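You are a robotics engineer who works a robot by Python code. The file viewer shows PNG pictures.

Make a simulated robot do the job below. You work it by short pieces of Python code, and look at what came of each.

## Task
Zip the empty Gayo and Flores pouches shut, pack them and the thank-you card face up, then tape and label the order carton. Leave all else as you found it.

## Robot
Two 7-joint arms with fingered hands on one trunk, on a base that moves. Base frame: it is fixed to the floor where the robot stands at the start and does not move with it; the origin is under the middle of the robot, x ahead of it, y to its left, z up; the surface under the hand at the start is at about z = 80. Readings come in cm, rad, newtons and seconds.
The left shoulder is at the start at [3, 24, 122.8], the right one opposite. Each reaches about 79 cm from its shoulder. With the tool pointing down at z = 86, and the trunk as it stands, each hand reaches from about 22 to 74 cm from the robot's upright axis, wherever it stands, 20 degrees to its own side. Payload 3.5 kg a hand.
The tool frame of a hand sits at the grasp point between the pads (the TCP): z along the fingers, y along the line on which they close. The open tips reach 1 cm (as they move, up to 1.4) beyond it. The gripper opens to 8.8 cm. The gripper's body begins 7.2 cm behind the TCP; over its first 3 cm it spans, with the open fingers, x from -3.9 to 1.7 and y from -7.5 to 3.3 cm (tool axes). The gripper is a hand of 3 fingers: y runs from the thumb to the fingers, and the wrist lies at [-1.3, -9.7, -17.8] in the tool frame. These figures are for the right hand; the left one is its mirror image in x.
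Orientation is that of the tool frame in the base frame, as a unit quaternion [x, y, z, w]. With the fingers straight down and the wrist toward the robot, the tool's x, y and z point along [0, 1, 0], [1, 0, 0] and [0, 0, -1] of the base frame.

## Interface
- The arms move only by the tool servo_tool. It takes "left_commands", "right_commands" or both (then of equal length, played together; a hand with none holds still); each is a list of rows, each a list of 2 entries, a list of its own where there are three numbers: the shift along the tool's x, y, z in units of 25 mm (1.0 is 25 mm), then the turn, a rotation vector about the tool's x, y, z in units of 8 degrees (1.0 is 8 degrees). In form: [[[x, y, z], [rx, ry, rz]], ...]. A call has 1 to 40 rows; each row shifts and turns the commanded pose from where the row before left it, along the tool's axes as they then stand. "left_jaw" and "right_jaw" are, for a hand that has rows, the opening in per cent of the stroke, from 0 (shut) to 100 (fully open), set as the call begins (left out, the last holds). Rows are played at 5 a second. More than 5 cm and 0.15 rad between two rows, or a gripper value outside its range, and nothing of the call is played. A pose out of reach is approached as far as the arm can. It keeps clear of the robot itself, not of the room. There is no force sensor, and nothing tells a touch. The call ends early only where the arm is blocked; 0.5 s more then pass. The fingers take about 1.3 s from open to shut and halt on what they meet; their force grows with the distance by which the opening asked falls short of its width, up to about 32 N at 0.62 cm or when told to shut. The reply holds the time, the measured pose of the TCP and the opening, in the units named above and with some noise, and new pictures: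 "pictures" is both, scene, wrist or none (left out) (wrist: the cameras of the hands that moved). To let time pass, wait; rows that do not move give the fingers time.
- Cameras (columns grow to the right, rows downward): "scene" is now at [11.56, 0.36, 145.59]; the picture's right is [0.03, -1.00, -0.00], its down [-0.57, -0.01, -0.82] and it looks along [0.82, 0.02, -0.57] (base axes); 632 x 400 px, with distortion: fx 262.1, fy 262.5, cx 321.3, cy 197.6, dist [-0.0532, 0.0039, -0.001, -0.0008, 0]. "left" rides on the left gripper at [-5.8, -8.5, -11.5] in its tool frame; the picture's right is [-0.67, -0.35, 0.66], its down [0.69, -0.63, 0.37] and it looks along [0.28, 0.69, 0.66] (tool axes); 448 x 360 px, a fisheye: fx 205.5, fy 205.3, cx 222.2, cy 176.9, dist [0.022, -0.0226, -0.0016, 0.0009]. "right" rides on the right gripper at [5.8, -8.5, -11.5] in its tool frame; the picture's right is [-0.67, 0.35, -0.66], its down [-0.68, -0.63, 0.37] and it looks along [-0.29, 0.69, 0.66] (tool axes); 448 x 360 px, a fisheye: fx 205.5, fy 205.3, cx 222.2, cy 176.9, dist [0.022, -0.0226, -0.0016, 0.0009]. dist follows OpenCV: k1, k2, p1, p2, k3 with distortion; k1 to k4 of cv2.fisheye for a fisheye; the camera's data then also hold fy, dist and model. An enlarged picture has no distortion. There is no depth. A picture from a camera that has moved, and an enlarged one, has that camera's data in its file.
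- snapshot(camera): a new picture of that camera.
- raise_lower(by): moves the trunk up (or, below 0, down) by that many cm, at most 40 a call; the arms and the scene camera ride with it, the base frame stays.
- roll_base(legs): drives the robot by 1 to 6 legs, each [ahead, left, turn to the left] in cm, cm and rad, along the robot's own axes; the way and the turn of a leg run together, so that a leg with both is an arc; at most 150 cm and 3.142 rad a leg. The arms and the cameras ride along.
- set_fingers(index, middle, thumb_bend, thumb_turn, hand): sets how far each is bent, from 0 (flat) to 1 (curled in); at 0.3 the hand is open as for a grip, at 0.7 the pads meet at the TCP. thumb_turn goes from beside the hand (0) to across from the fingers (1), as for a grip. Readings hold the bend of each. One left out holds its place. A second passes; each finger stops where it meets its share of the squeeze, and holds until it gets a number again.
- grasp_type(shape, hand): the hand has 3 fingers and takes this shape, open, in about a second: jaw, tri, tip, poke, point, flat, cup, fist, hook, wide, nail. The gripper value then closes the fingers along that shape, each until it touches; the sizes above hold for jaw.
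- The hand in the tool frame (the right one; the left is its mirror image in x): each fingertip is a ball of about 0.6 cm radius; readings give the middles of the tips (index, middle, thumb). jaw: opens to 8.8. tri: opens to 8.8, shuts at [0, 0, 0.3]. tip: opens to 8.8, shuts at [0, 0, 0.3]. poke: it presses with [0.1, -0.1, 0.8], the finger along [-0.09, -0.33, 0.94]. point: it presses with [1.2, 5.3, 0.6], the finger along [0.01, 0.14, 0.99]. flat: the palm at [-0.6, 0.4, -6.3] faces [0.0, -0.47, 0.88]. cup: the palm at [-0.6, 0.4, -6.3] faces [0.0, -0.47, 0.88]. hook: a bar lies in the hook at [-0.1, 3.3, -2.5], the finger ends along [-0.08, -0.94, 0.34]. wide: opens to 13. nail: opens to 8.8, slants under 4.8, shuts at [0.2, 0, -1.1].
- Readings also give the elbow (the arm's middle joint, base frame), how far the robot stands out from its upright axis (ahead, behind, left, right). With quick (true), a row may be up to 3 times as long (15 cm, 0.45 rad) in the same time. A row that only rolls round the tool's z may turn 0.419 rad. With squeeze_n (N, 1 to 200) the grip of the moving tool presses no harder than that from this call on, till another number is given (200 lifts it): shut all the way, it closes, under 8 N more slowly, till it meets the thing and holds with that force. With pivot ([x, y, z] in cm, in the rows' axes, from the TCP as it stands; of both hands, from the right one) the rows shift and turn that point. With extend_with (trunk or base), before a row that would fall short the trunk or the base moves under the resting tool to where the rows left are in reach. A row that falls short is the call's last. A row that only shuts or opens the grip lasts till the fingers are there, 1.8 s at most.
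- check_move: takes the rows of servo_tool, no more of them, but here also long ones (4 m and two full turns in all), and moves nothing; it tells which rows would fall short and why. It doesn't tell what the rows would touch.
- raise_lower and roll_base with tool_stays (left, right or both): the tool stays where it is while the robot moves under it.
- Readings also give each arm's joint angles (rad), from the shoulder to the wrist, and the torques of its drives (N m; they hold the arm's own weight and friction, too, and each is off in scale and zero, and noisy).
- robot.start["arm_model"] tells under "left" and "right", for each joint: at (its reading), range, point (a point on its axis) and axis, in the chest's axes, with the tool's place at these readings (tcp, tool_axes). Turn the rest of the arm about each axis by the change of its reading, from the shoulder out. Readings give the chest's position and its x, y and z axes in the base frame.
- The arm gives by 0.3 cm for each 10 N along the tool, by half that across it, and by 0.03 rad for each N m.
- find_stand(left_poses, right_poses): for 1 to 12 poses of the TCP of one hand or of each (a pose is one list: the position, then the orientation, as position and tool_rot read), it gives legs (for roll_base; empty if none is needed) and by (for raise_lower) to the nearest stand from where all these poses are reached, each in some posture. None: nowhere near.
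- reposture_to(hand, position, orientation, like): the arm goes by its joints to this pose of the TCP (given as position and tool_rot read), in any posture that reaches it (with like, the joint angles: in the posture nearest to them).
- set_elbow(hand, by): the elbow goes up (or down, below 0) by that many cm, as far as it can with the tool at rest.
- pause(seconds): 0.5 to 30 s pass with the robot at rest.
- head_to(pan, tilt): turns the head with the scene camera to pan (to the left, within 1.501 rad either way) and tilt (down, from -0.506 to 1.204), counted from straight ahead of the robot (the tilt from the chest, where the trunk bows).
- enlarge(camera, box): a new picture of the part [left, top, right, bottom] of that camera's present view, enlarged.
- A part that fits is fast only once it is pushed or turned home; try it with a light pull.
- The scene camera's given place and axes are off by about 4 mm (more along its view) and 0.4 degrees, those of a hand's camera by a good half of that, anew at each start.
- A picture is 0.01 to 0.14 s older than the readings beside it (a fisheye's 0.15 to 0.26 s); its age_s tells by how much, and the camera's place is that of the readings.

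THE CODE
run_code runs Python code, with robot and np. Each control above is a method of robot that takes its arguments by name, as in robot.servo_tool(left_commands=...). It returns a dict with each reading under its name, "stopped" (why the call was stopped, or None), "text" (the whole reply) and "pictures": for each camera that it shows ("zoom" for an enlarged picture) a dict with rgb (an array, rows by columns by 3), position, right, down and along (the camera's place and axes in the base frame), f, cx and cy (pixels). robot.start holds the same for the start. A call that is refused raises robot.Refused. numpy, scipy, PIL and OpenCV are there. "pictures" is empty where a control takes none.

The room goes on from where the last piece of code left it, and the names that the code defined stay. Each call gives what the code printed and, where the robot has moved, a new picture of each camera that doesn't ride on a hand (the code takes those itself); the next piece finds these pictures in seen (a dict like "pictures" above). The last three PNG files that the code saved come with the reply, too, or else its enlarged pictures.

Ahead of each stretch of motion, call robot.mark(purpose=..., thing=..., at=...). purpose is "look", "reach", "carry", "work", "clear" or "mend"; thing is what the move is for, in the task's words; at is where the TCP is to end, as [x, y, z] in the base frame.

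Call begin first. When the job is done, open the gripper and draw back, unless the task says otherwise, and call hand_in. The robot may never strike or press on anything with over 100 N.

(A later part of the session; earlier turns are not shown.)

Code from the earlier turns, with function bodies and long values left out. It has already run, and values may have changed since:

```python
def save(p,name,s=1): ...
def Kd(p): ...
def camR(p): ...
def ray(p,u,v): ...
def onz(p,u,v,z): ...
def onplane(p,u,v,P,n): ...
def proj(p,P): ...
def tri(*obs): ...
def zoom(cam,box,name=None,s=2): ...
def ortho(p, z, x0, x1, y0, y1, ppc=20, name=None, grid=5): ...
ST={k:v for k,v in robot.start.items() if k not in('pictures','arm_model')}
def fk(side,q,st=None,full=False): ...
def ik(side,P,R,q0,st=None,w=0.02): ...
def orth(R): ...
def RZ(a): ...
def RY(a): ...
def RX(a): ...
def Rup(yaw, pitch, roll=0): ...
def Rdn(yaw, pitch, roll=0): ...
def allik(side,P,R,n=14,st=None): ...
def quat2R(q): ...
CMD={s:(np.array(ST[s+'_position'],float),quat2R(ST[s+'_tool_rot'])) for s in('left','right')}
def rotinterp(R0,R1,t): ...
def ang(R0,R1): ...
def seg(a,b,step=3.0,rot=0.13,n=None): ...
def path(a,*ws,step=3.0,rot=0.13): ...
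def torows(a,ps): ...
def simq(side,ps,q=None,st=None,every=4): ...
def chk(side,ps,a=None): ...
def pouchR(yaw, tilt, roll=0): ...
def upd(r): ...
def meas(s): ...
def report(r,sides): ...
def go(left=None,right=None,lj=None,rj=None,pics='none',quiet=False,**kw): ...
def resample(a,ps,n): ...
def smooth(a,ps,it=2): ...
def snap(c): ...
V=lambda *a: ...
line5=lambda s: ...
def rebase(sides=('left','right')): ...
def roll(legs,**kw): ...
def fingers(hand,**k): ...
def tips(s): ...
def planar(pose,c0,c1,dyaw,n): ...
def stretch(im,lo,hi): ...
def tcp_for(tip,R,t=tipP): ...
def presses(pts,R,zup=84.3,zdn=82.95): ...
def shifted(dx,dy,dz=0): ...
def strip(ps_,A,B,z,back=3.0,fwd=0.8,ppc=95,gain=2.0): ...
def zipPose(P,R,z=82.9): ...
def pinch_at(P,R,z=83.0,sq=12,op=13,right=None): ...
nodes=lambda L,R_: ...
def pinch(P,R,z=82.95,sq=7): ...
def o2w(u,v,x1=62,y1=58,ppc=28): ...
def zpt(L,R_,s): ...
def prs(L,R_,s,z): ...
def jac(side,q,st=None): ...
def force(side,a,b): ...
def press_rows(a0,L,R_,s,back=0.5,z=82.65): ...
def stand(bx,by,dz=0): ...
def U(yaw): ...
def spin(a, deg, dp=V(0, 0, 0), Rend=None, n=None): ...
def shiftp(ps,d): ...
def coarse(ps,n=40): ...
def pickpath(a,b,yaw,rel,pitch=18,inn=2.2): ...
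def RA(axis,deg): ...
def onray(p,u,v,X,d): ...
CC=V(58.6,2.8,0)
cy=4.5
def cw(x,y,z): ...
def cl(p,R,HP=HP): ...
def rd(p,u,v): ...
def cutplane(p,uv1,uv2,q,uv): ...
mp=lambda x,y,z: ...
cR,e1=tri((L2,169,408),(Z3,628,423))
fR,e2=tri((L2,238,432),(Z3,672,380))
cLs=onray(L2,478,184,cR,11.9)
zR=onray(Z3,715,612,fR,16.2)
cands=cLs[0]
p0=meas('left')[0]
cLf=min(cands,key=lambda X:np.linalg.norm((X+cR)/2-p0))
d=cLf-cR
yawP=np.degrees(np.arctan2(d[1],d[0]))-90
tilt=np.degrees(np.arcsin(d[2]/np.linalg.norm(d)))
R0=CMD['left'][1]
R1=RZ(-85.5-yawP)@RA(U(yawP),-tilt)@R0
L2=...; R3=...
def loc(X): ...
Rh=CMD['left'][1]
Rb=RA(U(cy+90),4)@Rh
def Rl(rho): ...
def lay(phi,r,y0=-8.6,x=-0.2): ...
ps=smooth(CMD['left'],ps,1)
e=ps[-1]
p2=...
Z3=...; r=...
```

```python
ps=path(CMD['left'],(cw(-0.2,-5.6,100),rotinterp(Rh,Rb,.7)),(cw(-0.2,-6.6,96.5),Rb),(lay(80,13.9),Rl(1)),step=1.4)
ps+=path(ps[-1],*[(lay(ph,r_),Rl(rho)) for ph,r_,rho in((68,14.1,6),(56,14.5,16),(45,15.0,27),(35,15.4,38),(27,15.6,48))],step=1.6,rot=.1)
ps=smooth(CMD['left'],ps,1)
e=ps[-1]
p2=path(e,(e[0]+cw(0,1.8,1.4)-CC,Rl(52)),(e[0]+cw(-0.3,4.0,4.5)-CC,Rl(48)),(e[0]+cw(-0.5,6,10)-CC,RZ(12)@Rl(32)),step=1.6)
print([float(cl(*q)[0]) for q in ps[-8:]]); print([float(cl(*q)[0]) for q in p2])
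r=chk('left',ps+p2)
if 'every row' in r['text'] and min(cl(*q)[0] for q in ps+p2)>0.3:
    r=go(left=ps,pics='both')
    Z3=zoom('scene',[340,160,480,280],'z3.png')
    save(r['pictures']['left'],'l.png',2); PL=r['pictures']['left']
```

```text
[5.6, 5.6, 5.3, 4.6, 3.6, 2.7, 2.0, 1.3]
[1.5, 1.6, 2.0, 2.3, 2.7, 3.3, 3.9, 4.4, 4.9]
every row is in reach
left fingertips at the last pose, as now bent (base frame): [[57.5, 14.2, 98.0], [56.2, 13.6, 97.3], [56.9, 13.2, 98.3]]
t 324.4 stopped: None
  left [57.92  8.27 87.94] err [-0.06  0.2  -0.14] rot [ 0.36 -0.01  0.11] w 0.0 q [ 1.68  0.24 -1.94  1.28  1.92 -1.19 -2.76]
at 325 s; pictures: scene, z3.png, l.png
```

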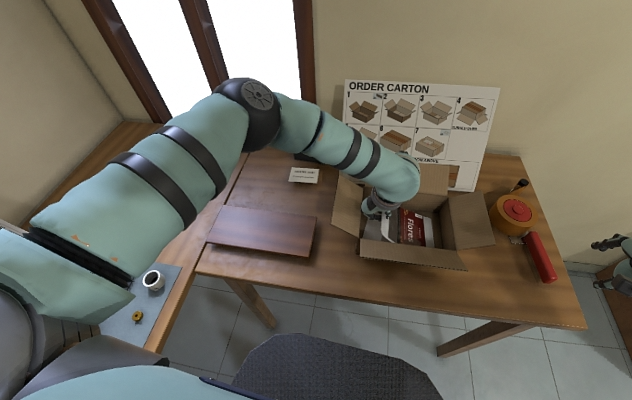

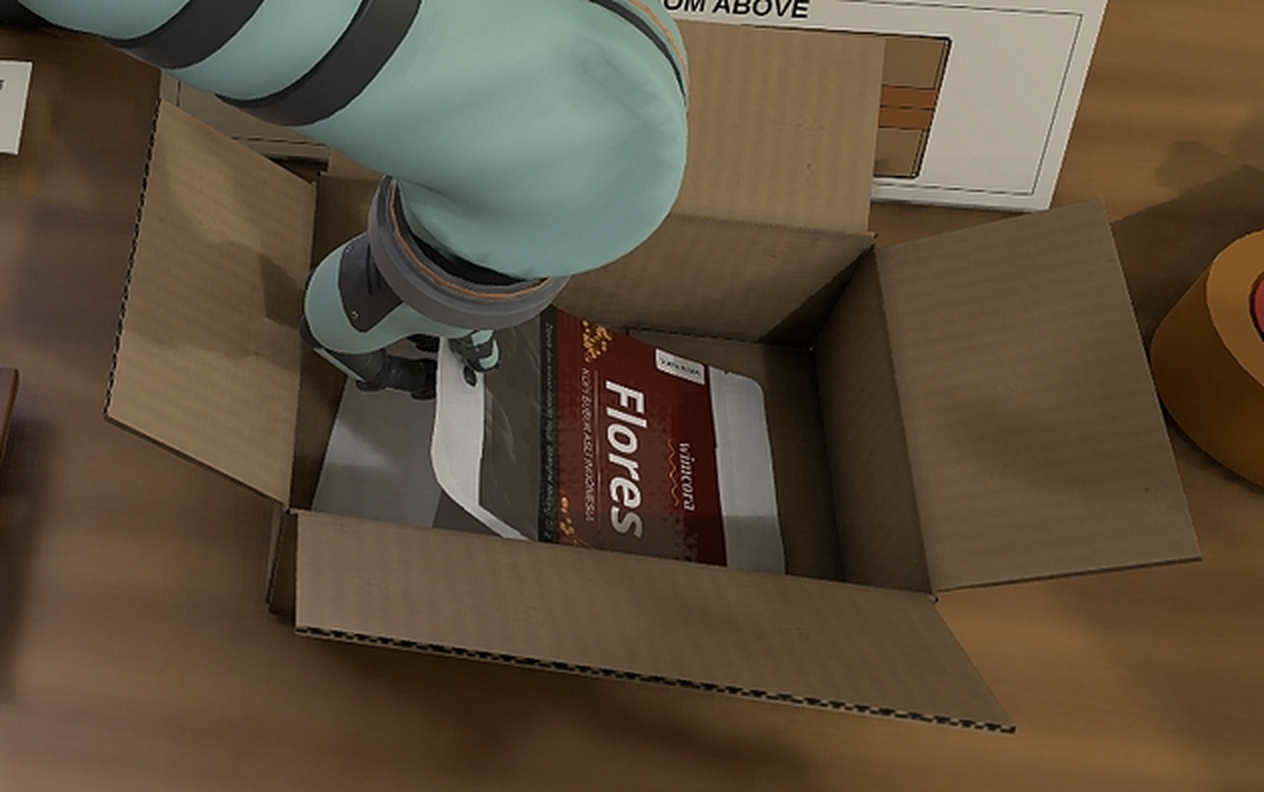

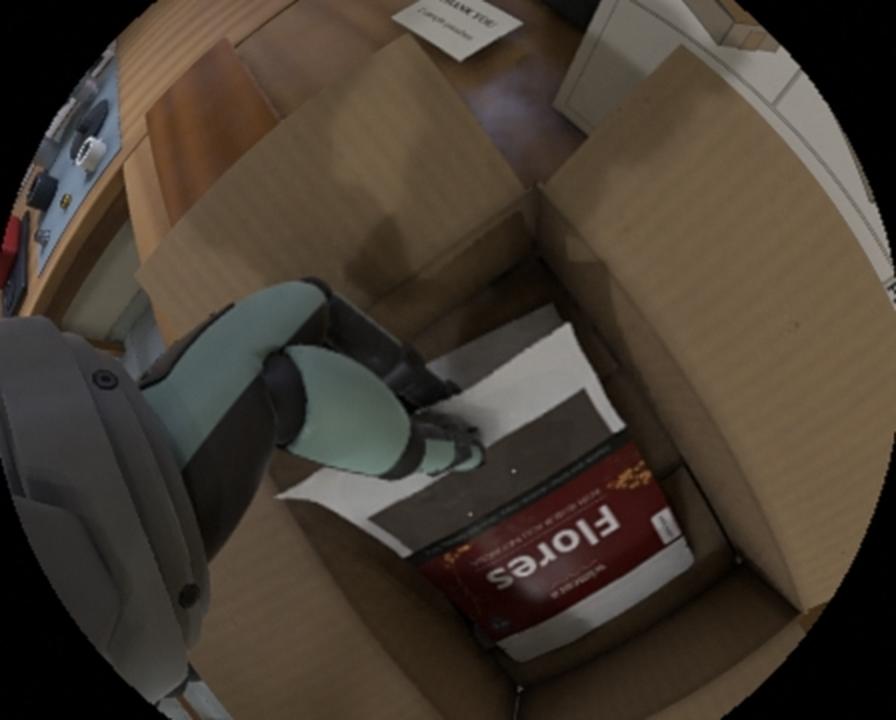

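```python
robot.mark(purpose='clear',thing='Flores pouch',at=list(p2[-1][0]))
r=go(left=[e],lj=22)
r=go(left=p2,pics='both')
Z3=zoom('scene',[340,160,480,280],'z3.png')
save(r['pictures']['left'],'l.png',2); PL=r['pictures']['left']
```

```text
t 325.6 stopped: None
  left [57.97  8.28 87.97] err [-0.01  0.21 -0.11] rot [ 0.36 -0.01  0.11] w 1.99 q [ 1.68  0.24 -1.94  1.28  1.92 -1.19 -2.76]
t 327.9 stopped: None
  left [56.85 14.27 97.98] err [-0.17  0.26 -0.1 ] rot [ 0.32  0.03 -0.04] w 1.99 q [ 1.84  0.67 -1.93  1.79  1.77 -0.95 -2.5 ]
at 328 s; pictures: scene, z3.png, l.png
```

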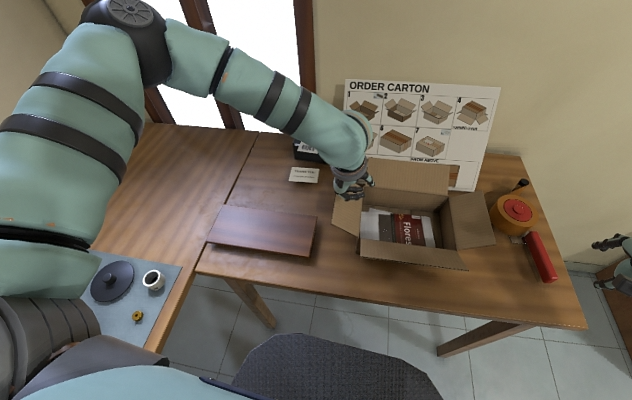

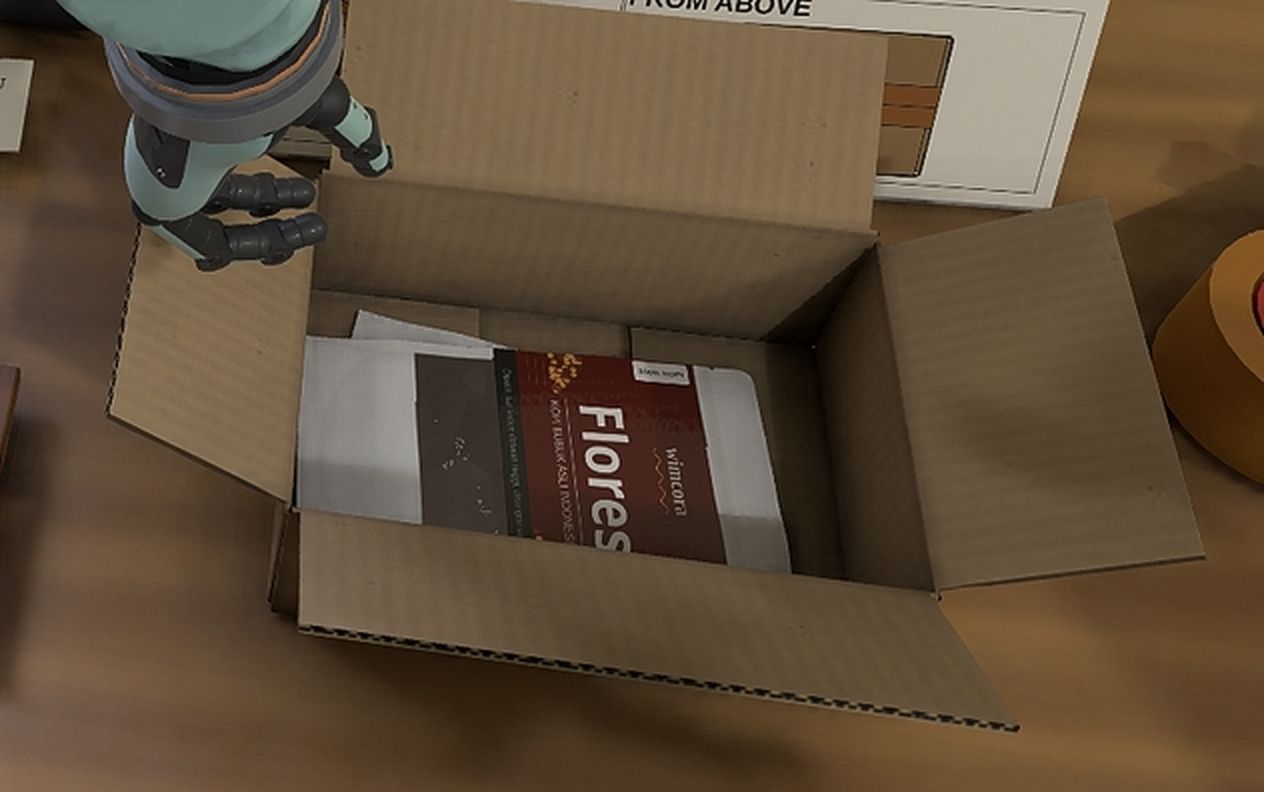

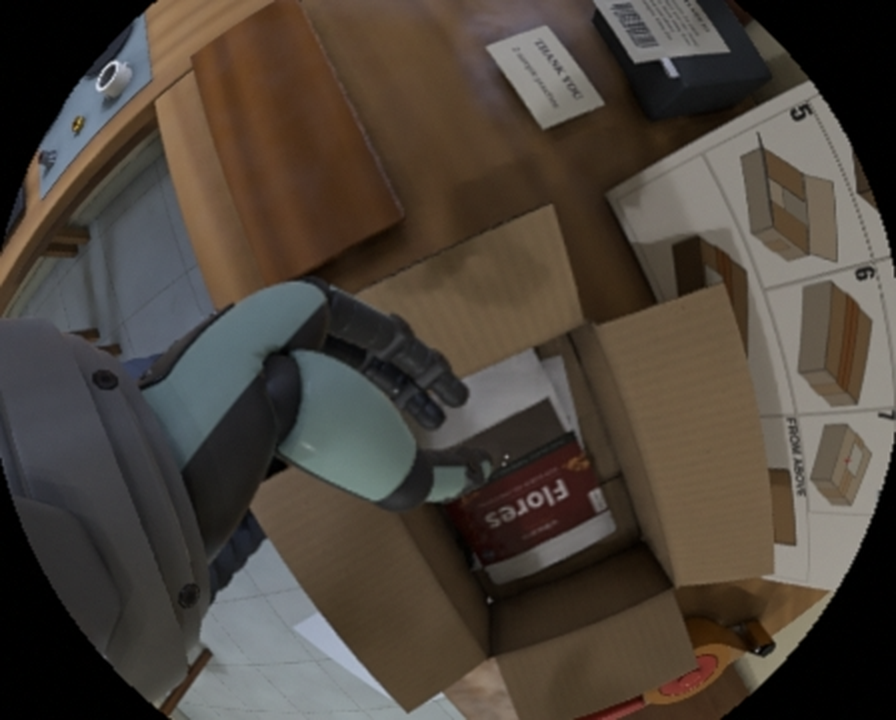

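```python
Zc=zoom('scene',[280,158,330,190],'zc.png')
Lc=zoom('left',[225,0,325,80],'lc.png')
Zh=zoom('scene',[328,165,380,205],'zh.png')
Lh=zoom('left',[140,125,260,265],'lh.png')
```

```text
at 328 s; pictures: lc.png, zh.png, lh.png
```

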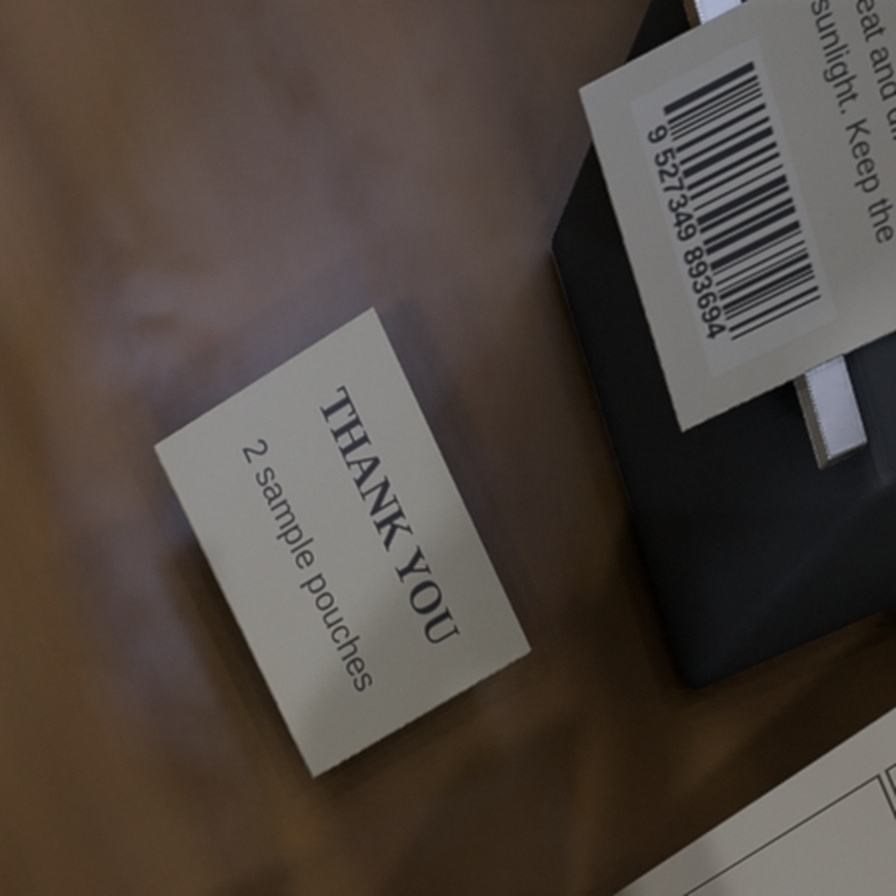

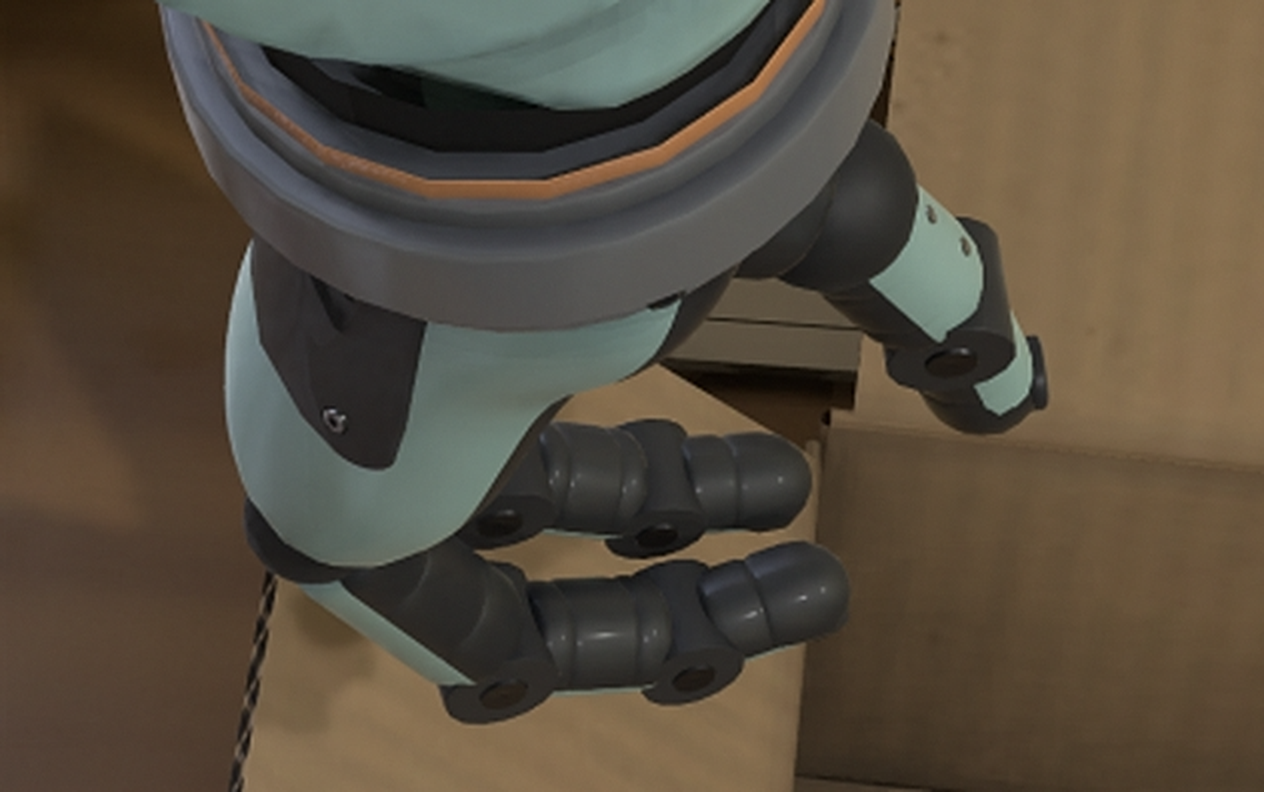

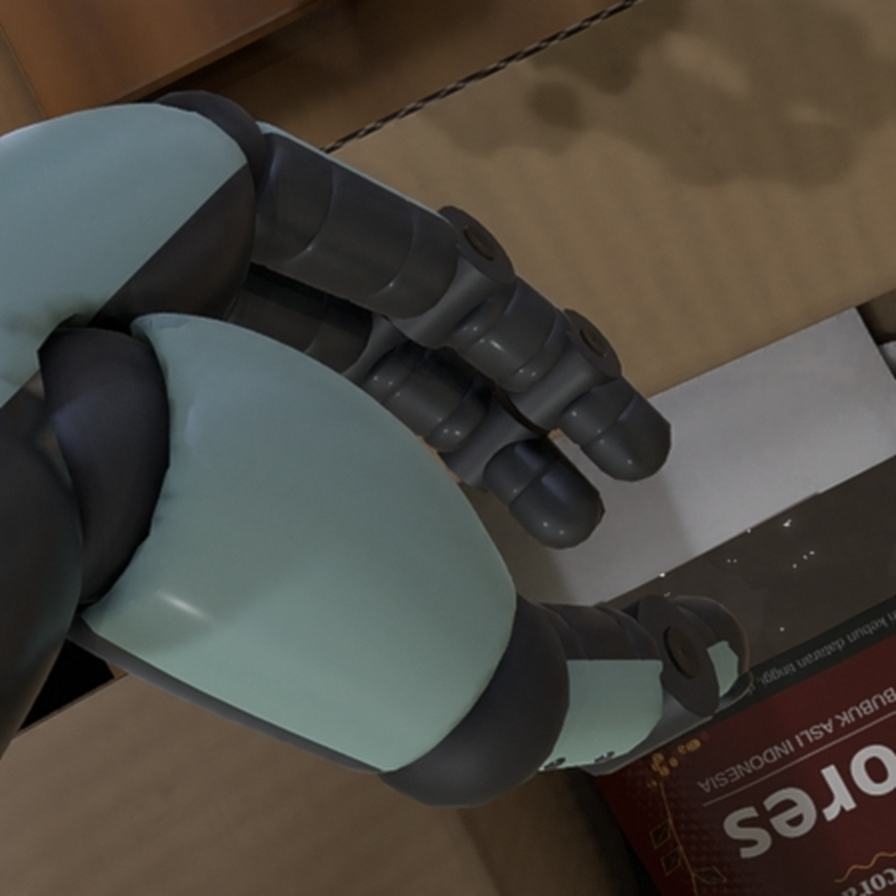

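View zc.png

```text
The path zc.png is not an absolute path, it should start with `/`. Maybe you meant /zc.png?
```

```python
import os; print(os.getcwd())
p0,R0=meas('left')
for n,a_,b_ in (('m tip',(552,498),(800,591)),('m DIP',(490,450),(685,628)),('m PIP',(378,352),(492,642)),('i tip',(626,433),(762,482)),('i DIP',(560,383),(652,486)),('i PIP',(447,287),(497,468))):
    X,e=tri((Lh,*a_),(Zh,*b_)); print(n,R0.T@(X-p0),e)
print(ST['left_fingertips'])
save(Zc,'zc.png')
```

```text
/workdir/runs/start0
m tip [0.92 1.43 0.05] 0.15
m DIP [ 1.06  2.34 -0.77] 0.01
m PIP [ 0.97  3.55 -2.57] 0.14
i tip [-0.54  1.38  0.04] 0.1
i DIP [-0.55  1.96 -1.1 ] 0.02
i PIP [-0.72  2.63 -3.01] 0.02
[[-0.5, 1.44, 0.3], [0.89, 1.55, 0.37], [-0.07, -1.65, 0.21]]
at 328 s; pictures: zc.png
```

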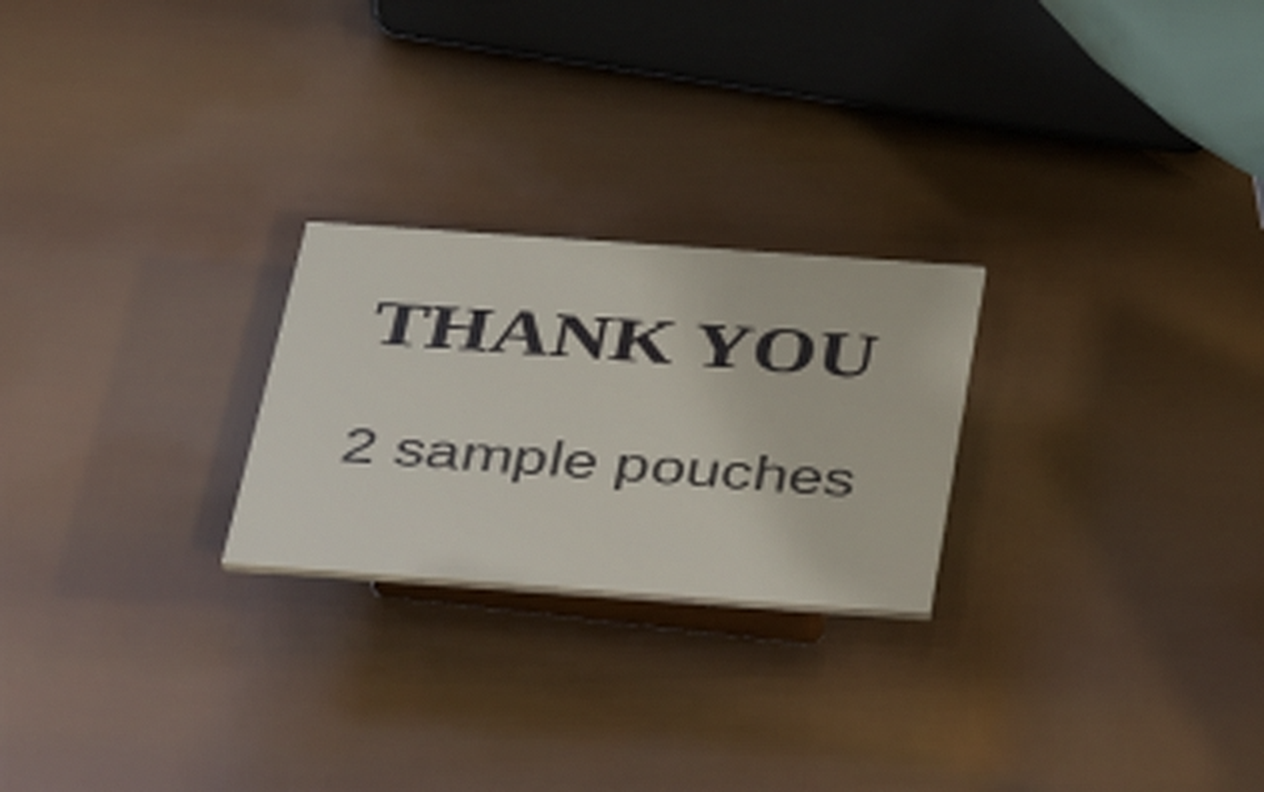

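```python
CP={}
for n,a_,b_ in (('NL',(154,446),(222,561)),('FL',(374,307),(306,221)),('FR',(531,649),(986,268)),('NR',(313,777),(931,611))):
    CP[n],e=tri((Lc,*a_),(Zc,*b_)); print(n,CP[n],e,onz(Zc,*b_,82.0),onz(Lc,*a_,82.0))
print('block',onz(Zc,376,597,80),onz(Zc,822,641,80))
print('edge bottom',onz(Zc,222,571,81.85),onz(Zc,931,620,81.85))
print(np.linalg.norm(CP['NL']-CP['NR']),np.linalg.norm(CP['FR']-CP['NR']))
print('label',onz(Lc,579,92,87.8),onz(Lc,682,432,87.8))
```

```text
NL [67.05 37.7  83.2 ] 0.01 [68.02 38.17 82.  ] [67.38 38.49 82.  ]
FL [72.79 38.49 83.29] 0.0 [73.96 39.02 82.  ] [73.4  39.37 82.  ]
FR [73.92 29.78 83.45] 0.09 [75.21 30.08 82.  ] [74.72 30.44 82.  ]
NR [68.27 29.   83.27] 0.07 [69.3  29.25 82.  ] [68.7  29.54 82.  ]
block [69.53 36.82 80.  ] [70.15 30.99 80.  ]
edge bottom [67.98 38.18 81.85] [69.28 29.25 81.85]
8.785215519543232 5.707938005651193
label [75.36 37.44 87.8 ] [75.56 30.94 87.8 ]
at 328 s; pictures: none, as the robot has not moved
```

```python
Rc=Rup(8,45); pre=V(65.2,33.2,82.45)
ps=path(CMD['left'],(V(58.5,22,99),Rup(-40,40)),(V(62,30,93),Rup(-8,44)),(pre+V(-0.4,0,3.5),Rc),step=2.8,rot=.12)
ps=smooth(CMD['left'],ps,2); ps+=path(ps[-1],(pre,Rc),step=1.2)
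print([float(cl(*q)[0]) for q in ps[:10]])
r=chk('left',ps+path(ps[-1],(V(69.8,33.9,82.3),Rc)))
if 'every row' in r['text']:
    robot.mark(purpose='reach',thing='thank-you card',at=[69.5,33.9,82.3])
    r=go(left=ps,pics='wrist'); print(tips('left'))
    Lc=zoom('left',[160,160,340,340],'lc.png')
    Zc2=zoom('scene',[275,150,335,200],'zc.png')
```

```text
[4.5, 4.0, 3.6, 3.4, 2.8, 1.9, 0.9, -0.1, -1.3, -3.0]
every row is in reach
left fingertips at the last pose, as now bent (base frame): [[68.8, 34.5, 80.9], [68.9, 33.1, 80.8], [71.0, 34.3, 83.1]]
t 331.3 stopped: None
  left [65.28 33.35 82.27] err [ 0.08  0.15 -0.18] rot [-0.04  0.16 -0.29] w 1.99 q [ 1.49  0.62 -2.07  1.19  1.97 -0.83 -1.94]
[[64.41 33.74 81.04]
 [64.57 32.36 80.92]
 [66.58 33.6  83.28]]
at 331 s; pictures: scene, lc.png, zc.png
```

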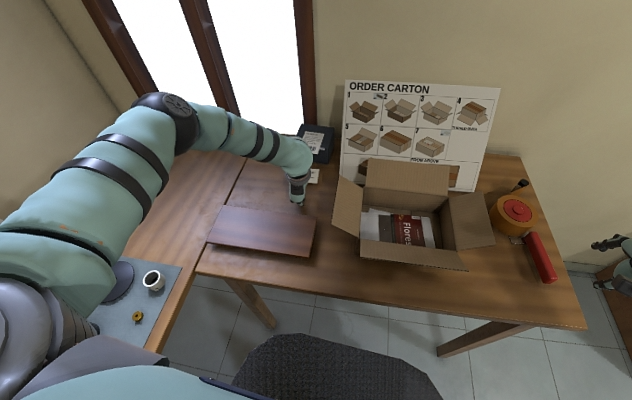

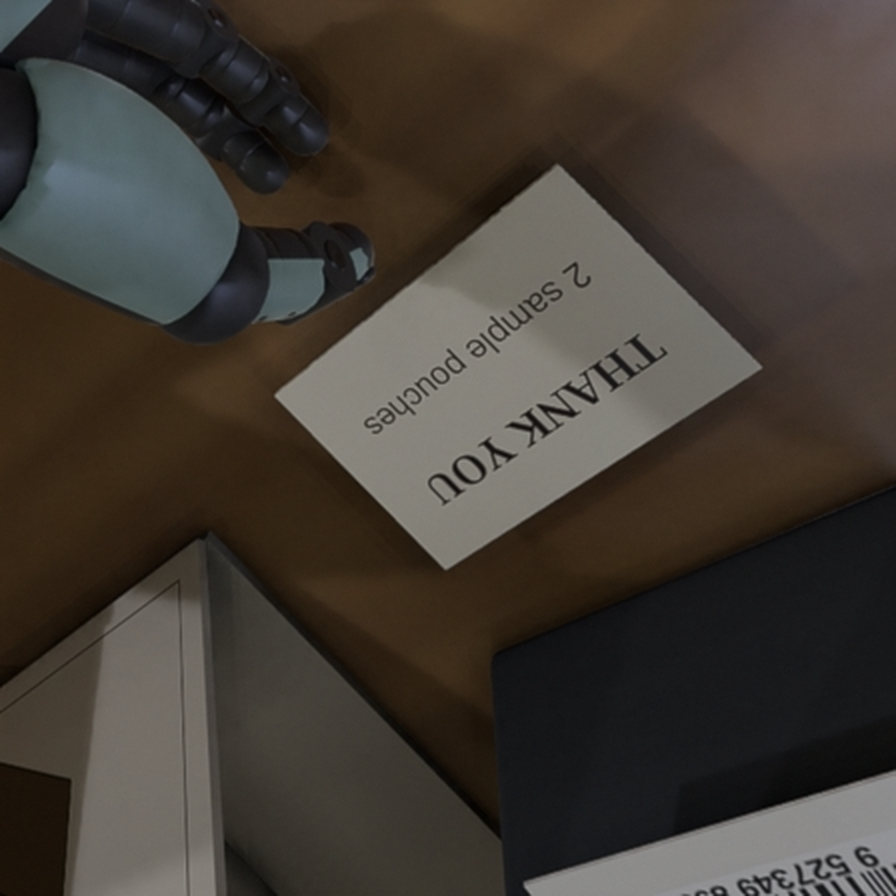

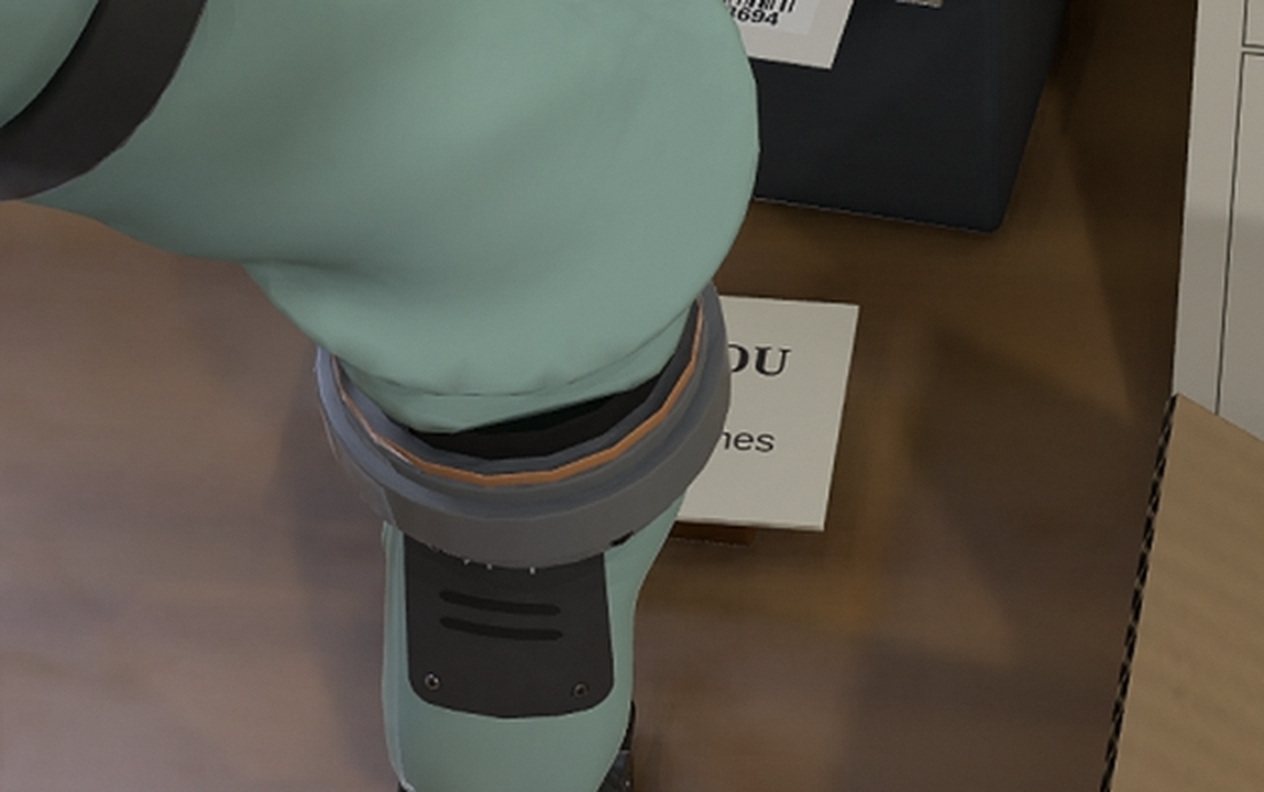

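```python
cs=dict(NL=(558,163),FL=(763,368),FR=(446,570),NR=(274,396))
for z in(81.7,82,82.3):
    Q={k:onz(Lc,*v,z) for k,v in cs.items()}
    print(z,(Q['NL']+Q['NR'])/2,[round(np.linalg.norm(Q[a]-Q[b]),2) for a,b in(('NL','NR'),('FL','FR'),('NL','FL'),('NR','FR'))],Q['NL'],Q['NR'])
print(tri((Lc,446,570),(Zc2,859,306)),tri((Lc,274,396),(Zc2,823,525)))
print(tri((Lc,525,882),(Zc2,832,68)))
print(proj(Lc,tips('left')))
```

```text
81.7 [68.35 33.38 81.7 ] [np.float64(8.95), np.float64(8.9), np.float64(5.96), np.float64(5.93)] [67.76 37.82 81.7 ] [68.95 28.94 81.7 ]
82 [68.23 33.49 82.  ] [np.float64(8.77), np.float64(8.72), np.float64(5.84), np.float64(5.81)] [67.65 37.84 82.  ] [68.82 29.15 82.  ]
82.3 [68.11 33.6  82.3 ] [np.float64(8.59), np.float64(8.53), np.float64(5.72), np.float64(5.69)] [67.54 37.86 82.3 ] [68.69 29.35 82.3 ]
(array([74.68, 29.97, 82.23]), np.float64(0.23)) (array([68.87, 29.21, 82.27]), np.float64(0.17))
(array([76.02, 30.67, 87.27]), np.float64(0.31))
[[316.05 135.9 ]
 [277.11 171.03]
 [355.7  254.04]]
at 331 s; pictures: none, as the robot has not moved
```

```python
P=CMD['left'][0]+V(4.15,0.55,-0.06)
ps=path(CMD['left'],(P-V(1.2,.16,0),Rc,1.5),(P,Rc,0.6))
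r=go(left=ps,pics='wrist'); print(tips('left'))
La=zoom('left',[160,160,340,340],'la.png')
r=go(left=[CMD['left']],lj=0,squeeze_n=4,pics='wrist'); print(tips('left'),ST['left_bend'])
Lb=zoom('left',[160,160,340,340],'lb.png')
Zc2=zoom('scene',[275,150,335,200],'zc.png')
```

```text
t 332.6 stopped: None
  left [69.37 33.95 82.23] err [ 0.02  0.2  -0.16] rot [-0.06  0.34  0.15] w 1.99 q [ 1.4   0.53 -1.95  0.88  2.11 -0.96 -2.15]
[[68.49 34.33 81.  ]
 [68.63 32.97 80.99]
 [70.67 34.21 83.24]]
t 333.9 stopped: None
  left [69.19 33.97 82.2 ] err [-0.16  0.22 -0.19] rot [0.05 0.24 0.11] w 0.51 q [ 1.4   0.53 -1.95  0.88  2.1  -0.96 -2.14]
[[68.74 34.42 81.46]
 [69.11 32.97 81.44]
 [69.87 34.14 82.51]] [0.7, 0.68, 0.67, 1.0]
at 334 s; pictures: scene, la.png, lb.png, zc.png
```

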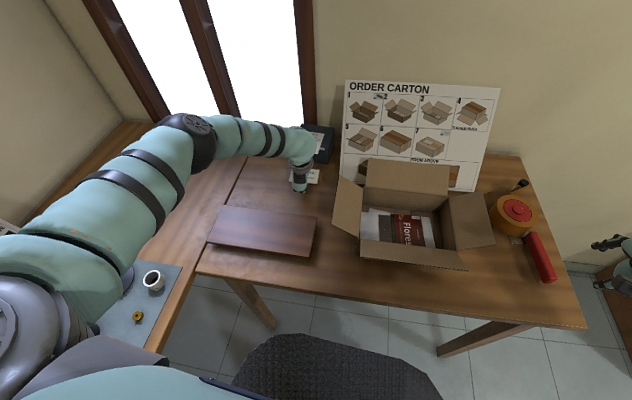

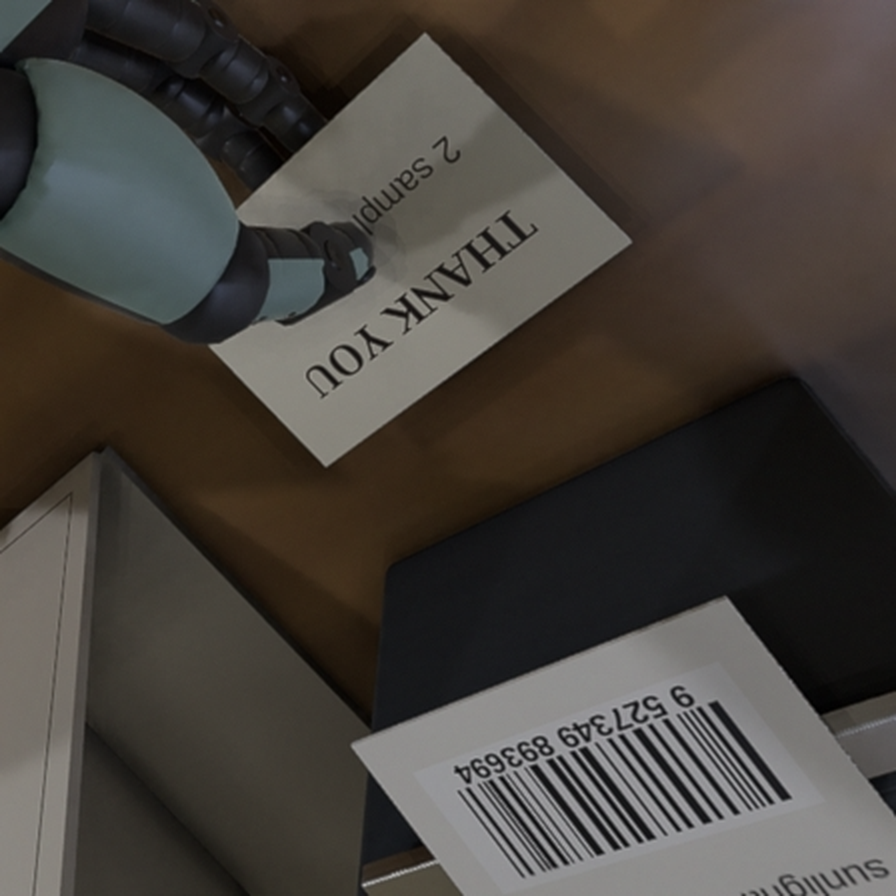

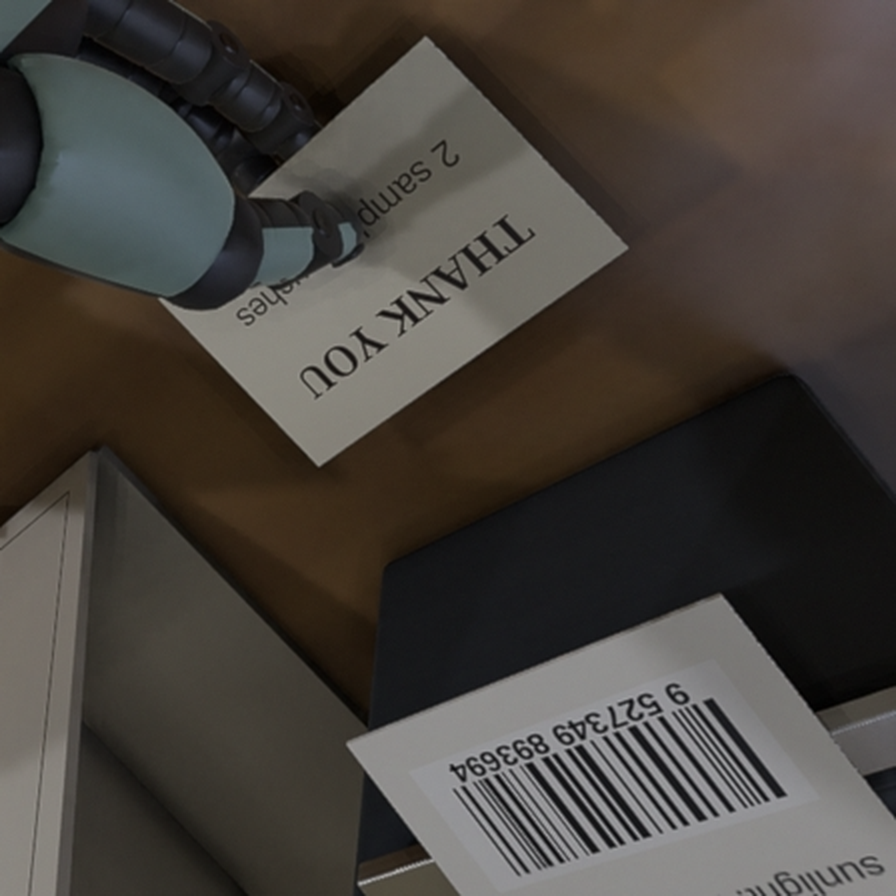

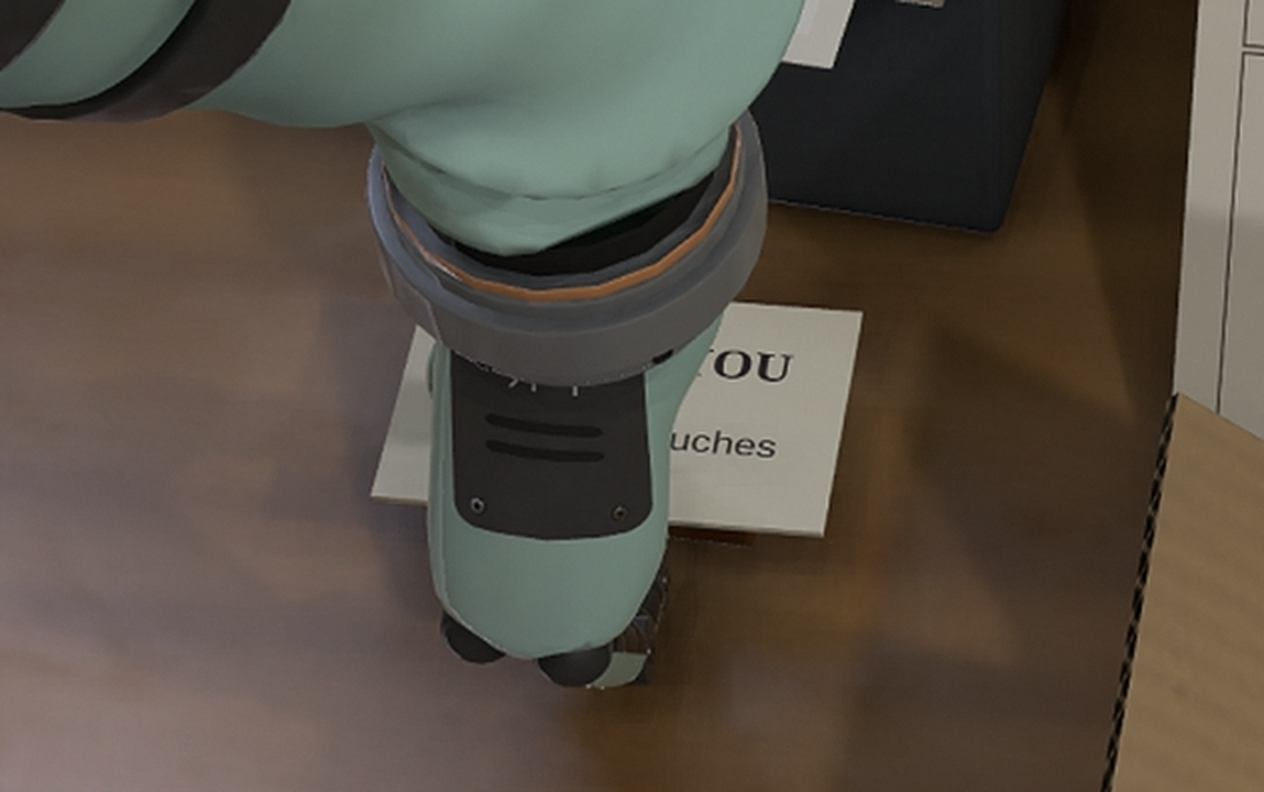

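```python
P=CMD['left'][0]
ps=path(CMD['left'],(P+V(0,0,2),Rup(8,43),0.7),(P+V(-0.8,-0.2,6),Rup(6,36),1.4),(V(64.5,31,95),Rup(-10,34),2.4),(V(61,25,100),Rup(-30,34),2.4))
ps=smooth(CMD['left'],ps,1)
r=chk('left',ps)
if 'every row' in r['text']:
    robot.mark(purpose='carry',thing='thank-you card',at=[58.6,3,83.5])
    r=go(left=ps,pics='wrist'); print(tips('left'),ST['left_bend'])
    Lb=zoom('left',[160,160,340,340],'lb.png')
    Zc2=zoom('scene',[290,120,380,200],'zc.png')
```

```text
every row is in reach
left fingertips at the last pose, as now bent (base frame): [[61.0, 25.7, 99.0], [60.4, 24.4, 99.1], [61.5, 24.9, 100.4]]
t 337.3 stopped: None
  left [60.97 25.13 99.89] err [-0.03  0.13 -0.11] rot [ 0.14 -0.09  0.02] w 0.34 q [ 1.89  0.92 -2.07  1.84  1.75 -0.76 -2.18]
[[ 61.08  25.63  99.38]
 [ 60.45  24.47  99.29]
 [ 61.45  24.93 100.31]] [0.71, 0.7, 0.68, 1.0]
at 337 s; pictures: scene, lb.png, zc.png
```

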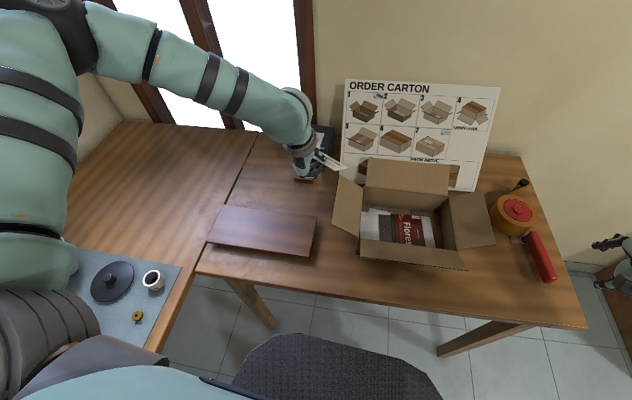

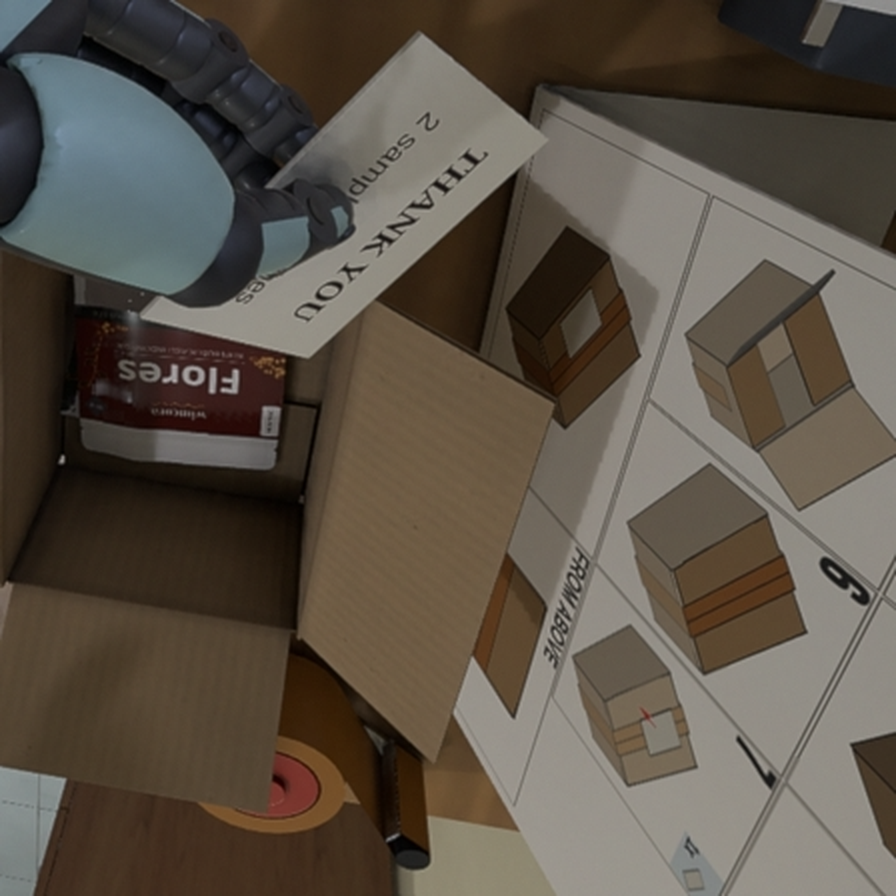

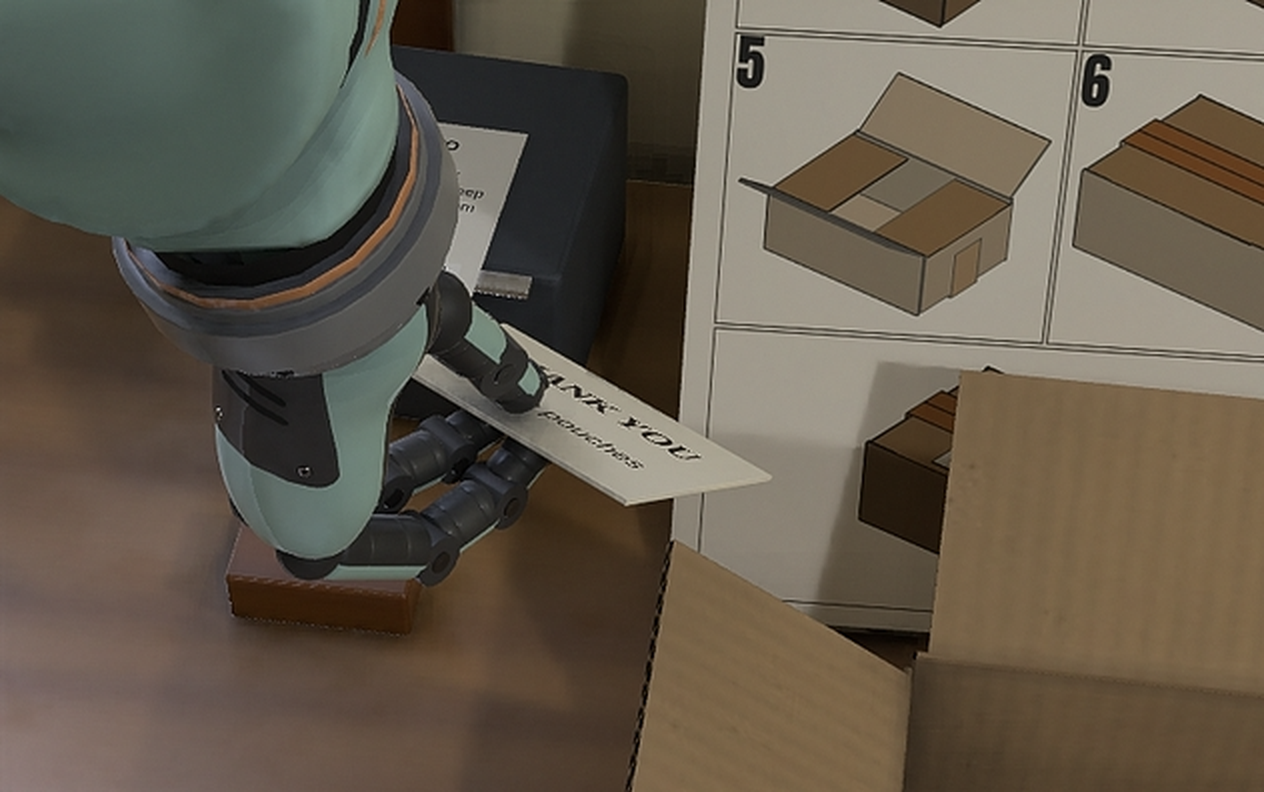

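```python
p0,R0=meas('left'); CT={}
for n,a_,b_ in (('NR',(140,317),(625,503)),('FR',(311,358),(771,479)),('FL',(548,141),(510,324))):
    X,e=tri((Lb,*a_),(Zc2,*b_)); CT[n]=R0.T@(X-p0); print(n,X,CT[n],e)
CT['NL']=CT['NR']+CT['FL']-CT['FR']; CTa=np.array(list(CT.values()))
for yaw,pit,z in ((-68,46,84.5),(-68,46,83.2),(-68,42,83.0)):
    R=Rup(yaw,pit); P=cw(-0.6,0.8,z); print(yaw,pit,z,[loc(P+R@c) for c in CTa],cl(P,R))
    r=chk('left',path(CMD['left'],(cw(-0.6,5,97),R),(P,R)))
```

```text
NR [ 57.73  21.67 100.93] [ 4.62 -0.27 -1.48] 0.07
FR [62.13 18.96 97.91] [ 4.77 -0.66  4.48] 0.09
FL [66.37 26.59 97.55] [-3.96 -0.26  4.58] 0.12
-68 46 84.5 [array([-5.25,  0.21, 85.75]), array([-4.07, -4.06, 81.73]), array([ 4.18, -1.22, 81.38]), array([ 3.  ,  3.04, 85.4 ])] (np.float64(2.3), 0)
every row is in reach
left fingertips at the last pose, as now bent (base frame): [[58.2, 4.2, 83.9], [57.0, 3.6, 83.8], [58.2, 3.3, 84.6]]
-68 46 83.2 [array([-5.25,  0.21, 84.45]), array([-4.07, -4.06, 80.43]), array([ 4.18, -1.22, 80.08]), array([ 3.  ,  3.04, 84.1 ])] (np.float64(1.0), 0)
every row is in reach
left fingertips at the last pose, as now bent (base frame): [[58.2, 4.2, 82.6], [57.0, 3.6, 82.5], [58.2, 3.3, 83.3]]
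-68 42 83.0 [array([-5.28,  0.29, 84.19]), array([-4.02, -4.23, 80.49]), array([ 4.25, -1.42, 80.12]), array([ 2.98,  3.1 , 83.83])] (np.float64(0.7), 0)
every row is in reach
left fingertips at the last pose, as now bent (base frame): [[58.3, 4.1, 82.4], [57.0, 3.5, 82.3], [58.2, 3.3, 83.2]]
at 337 s; pictures: scene
```

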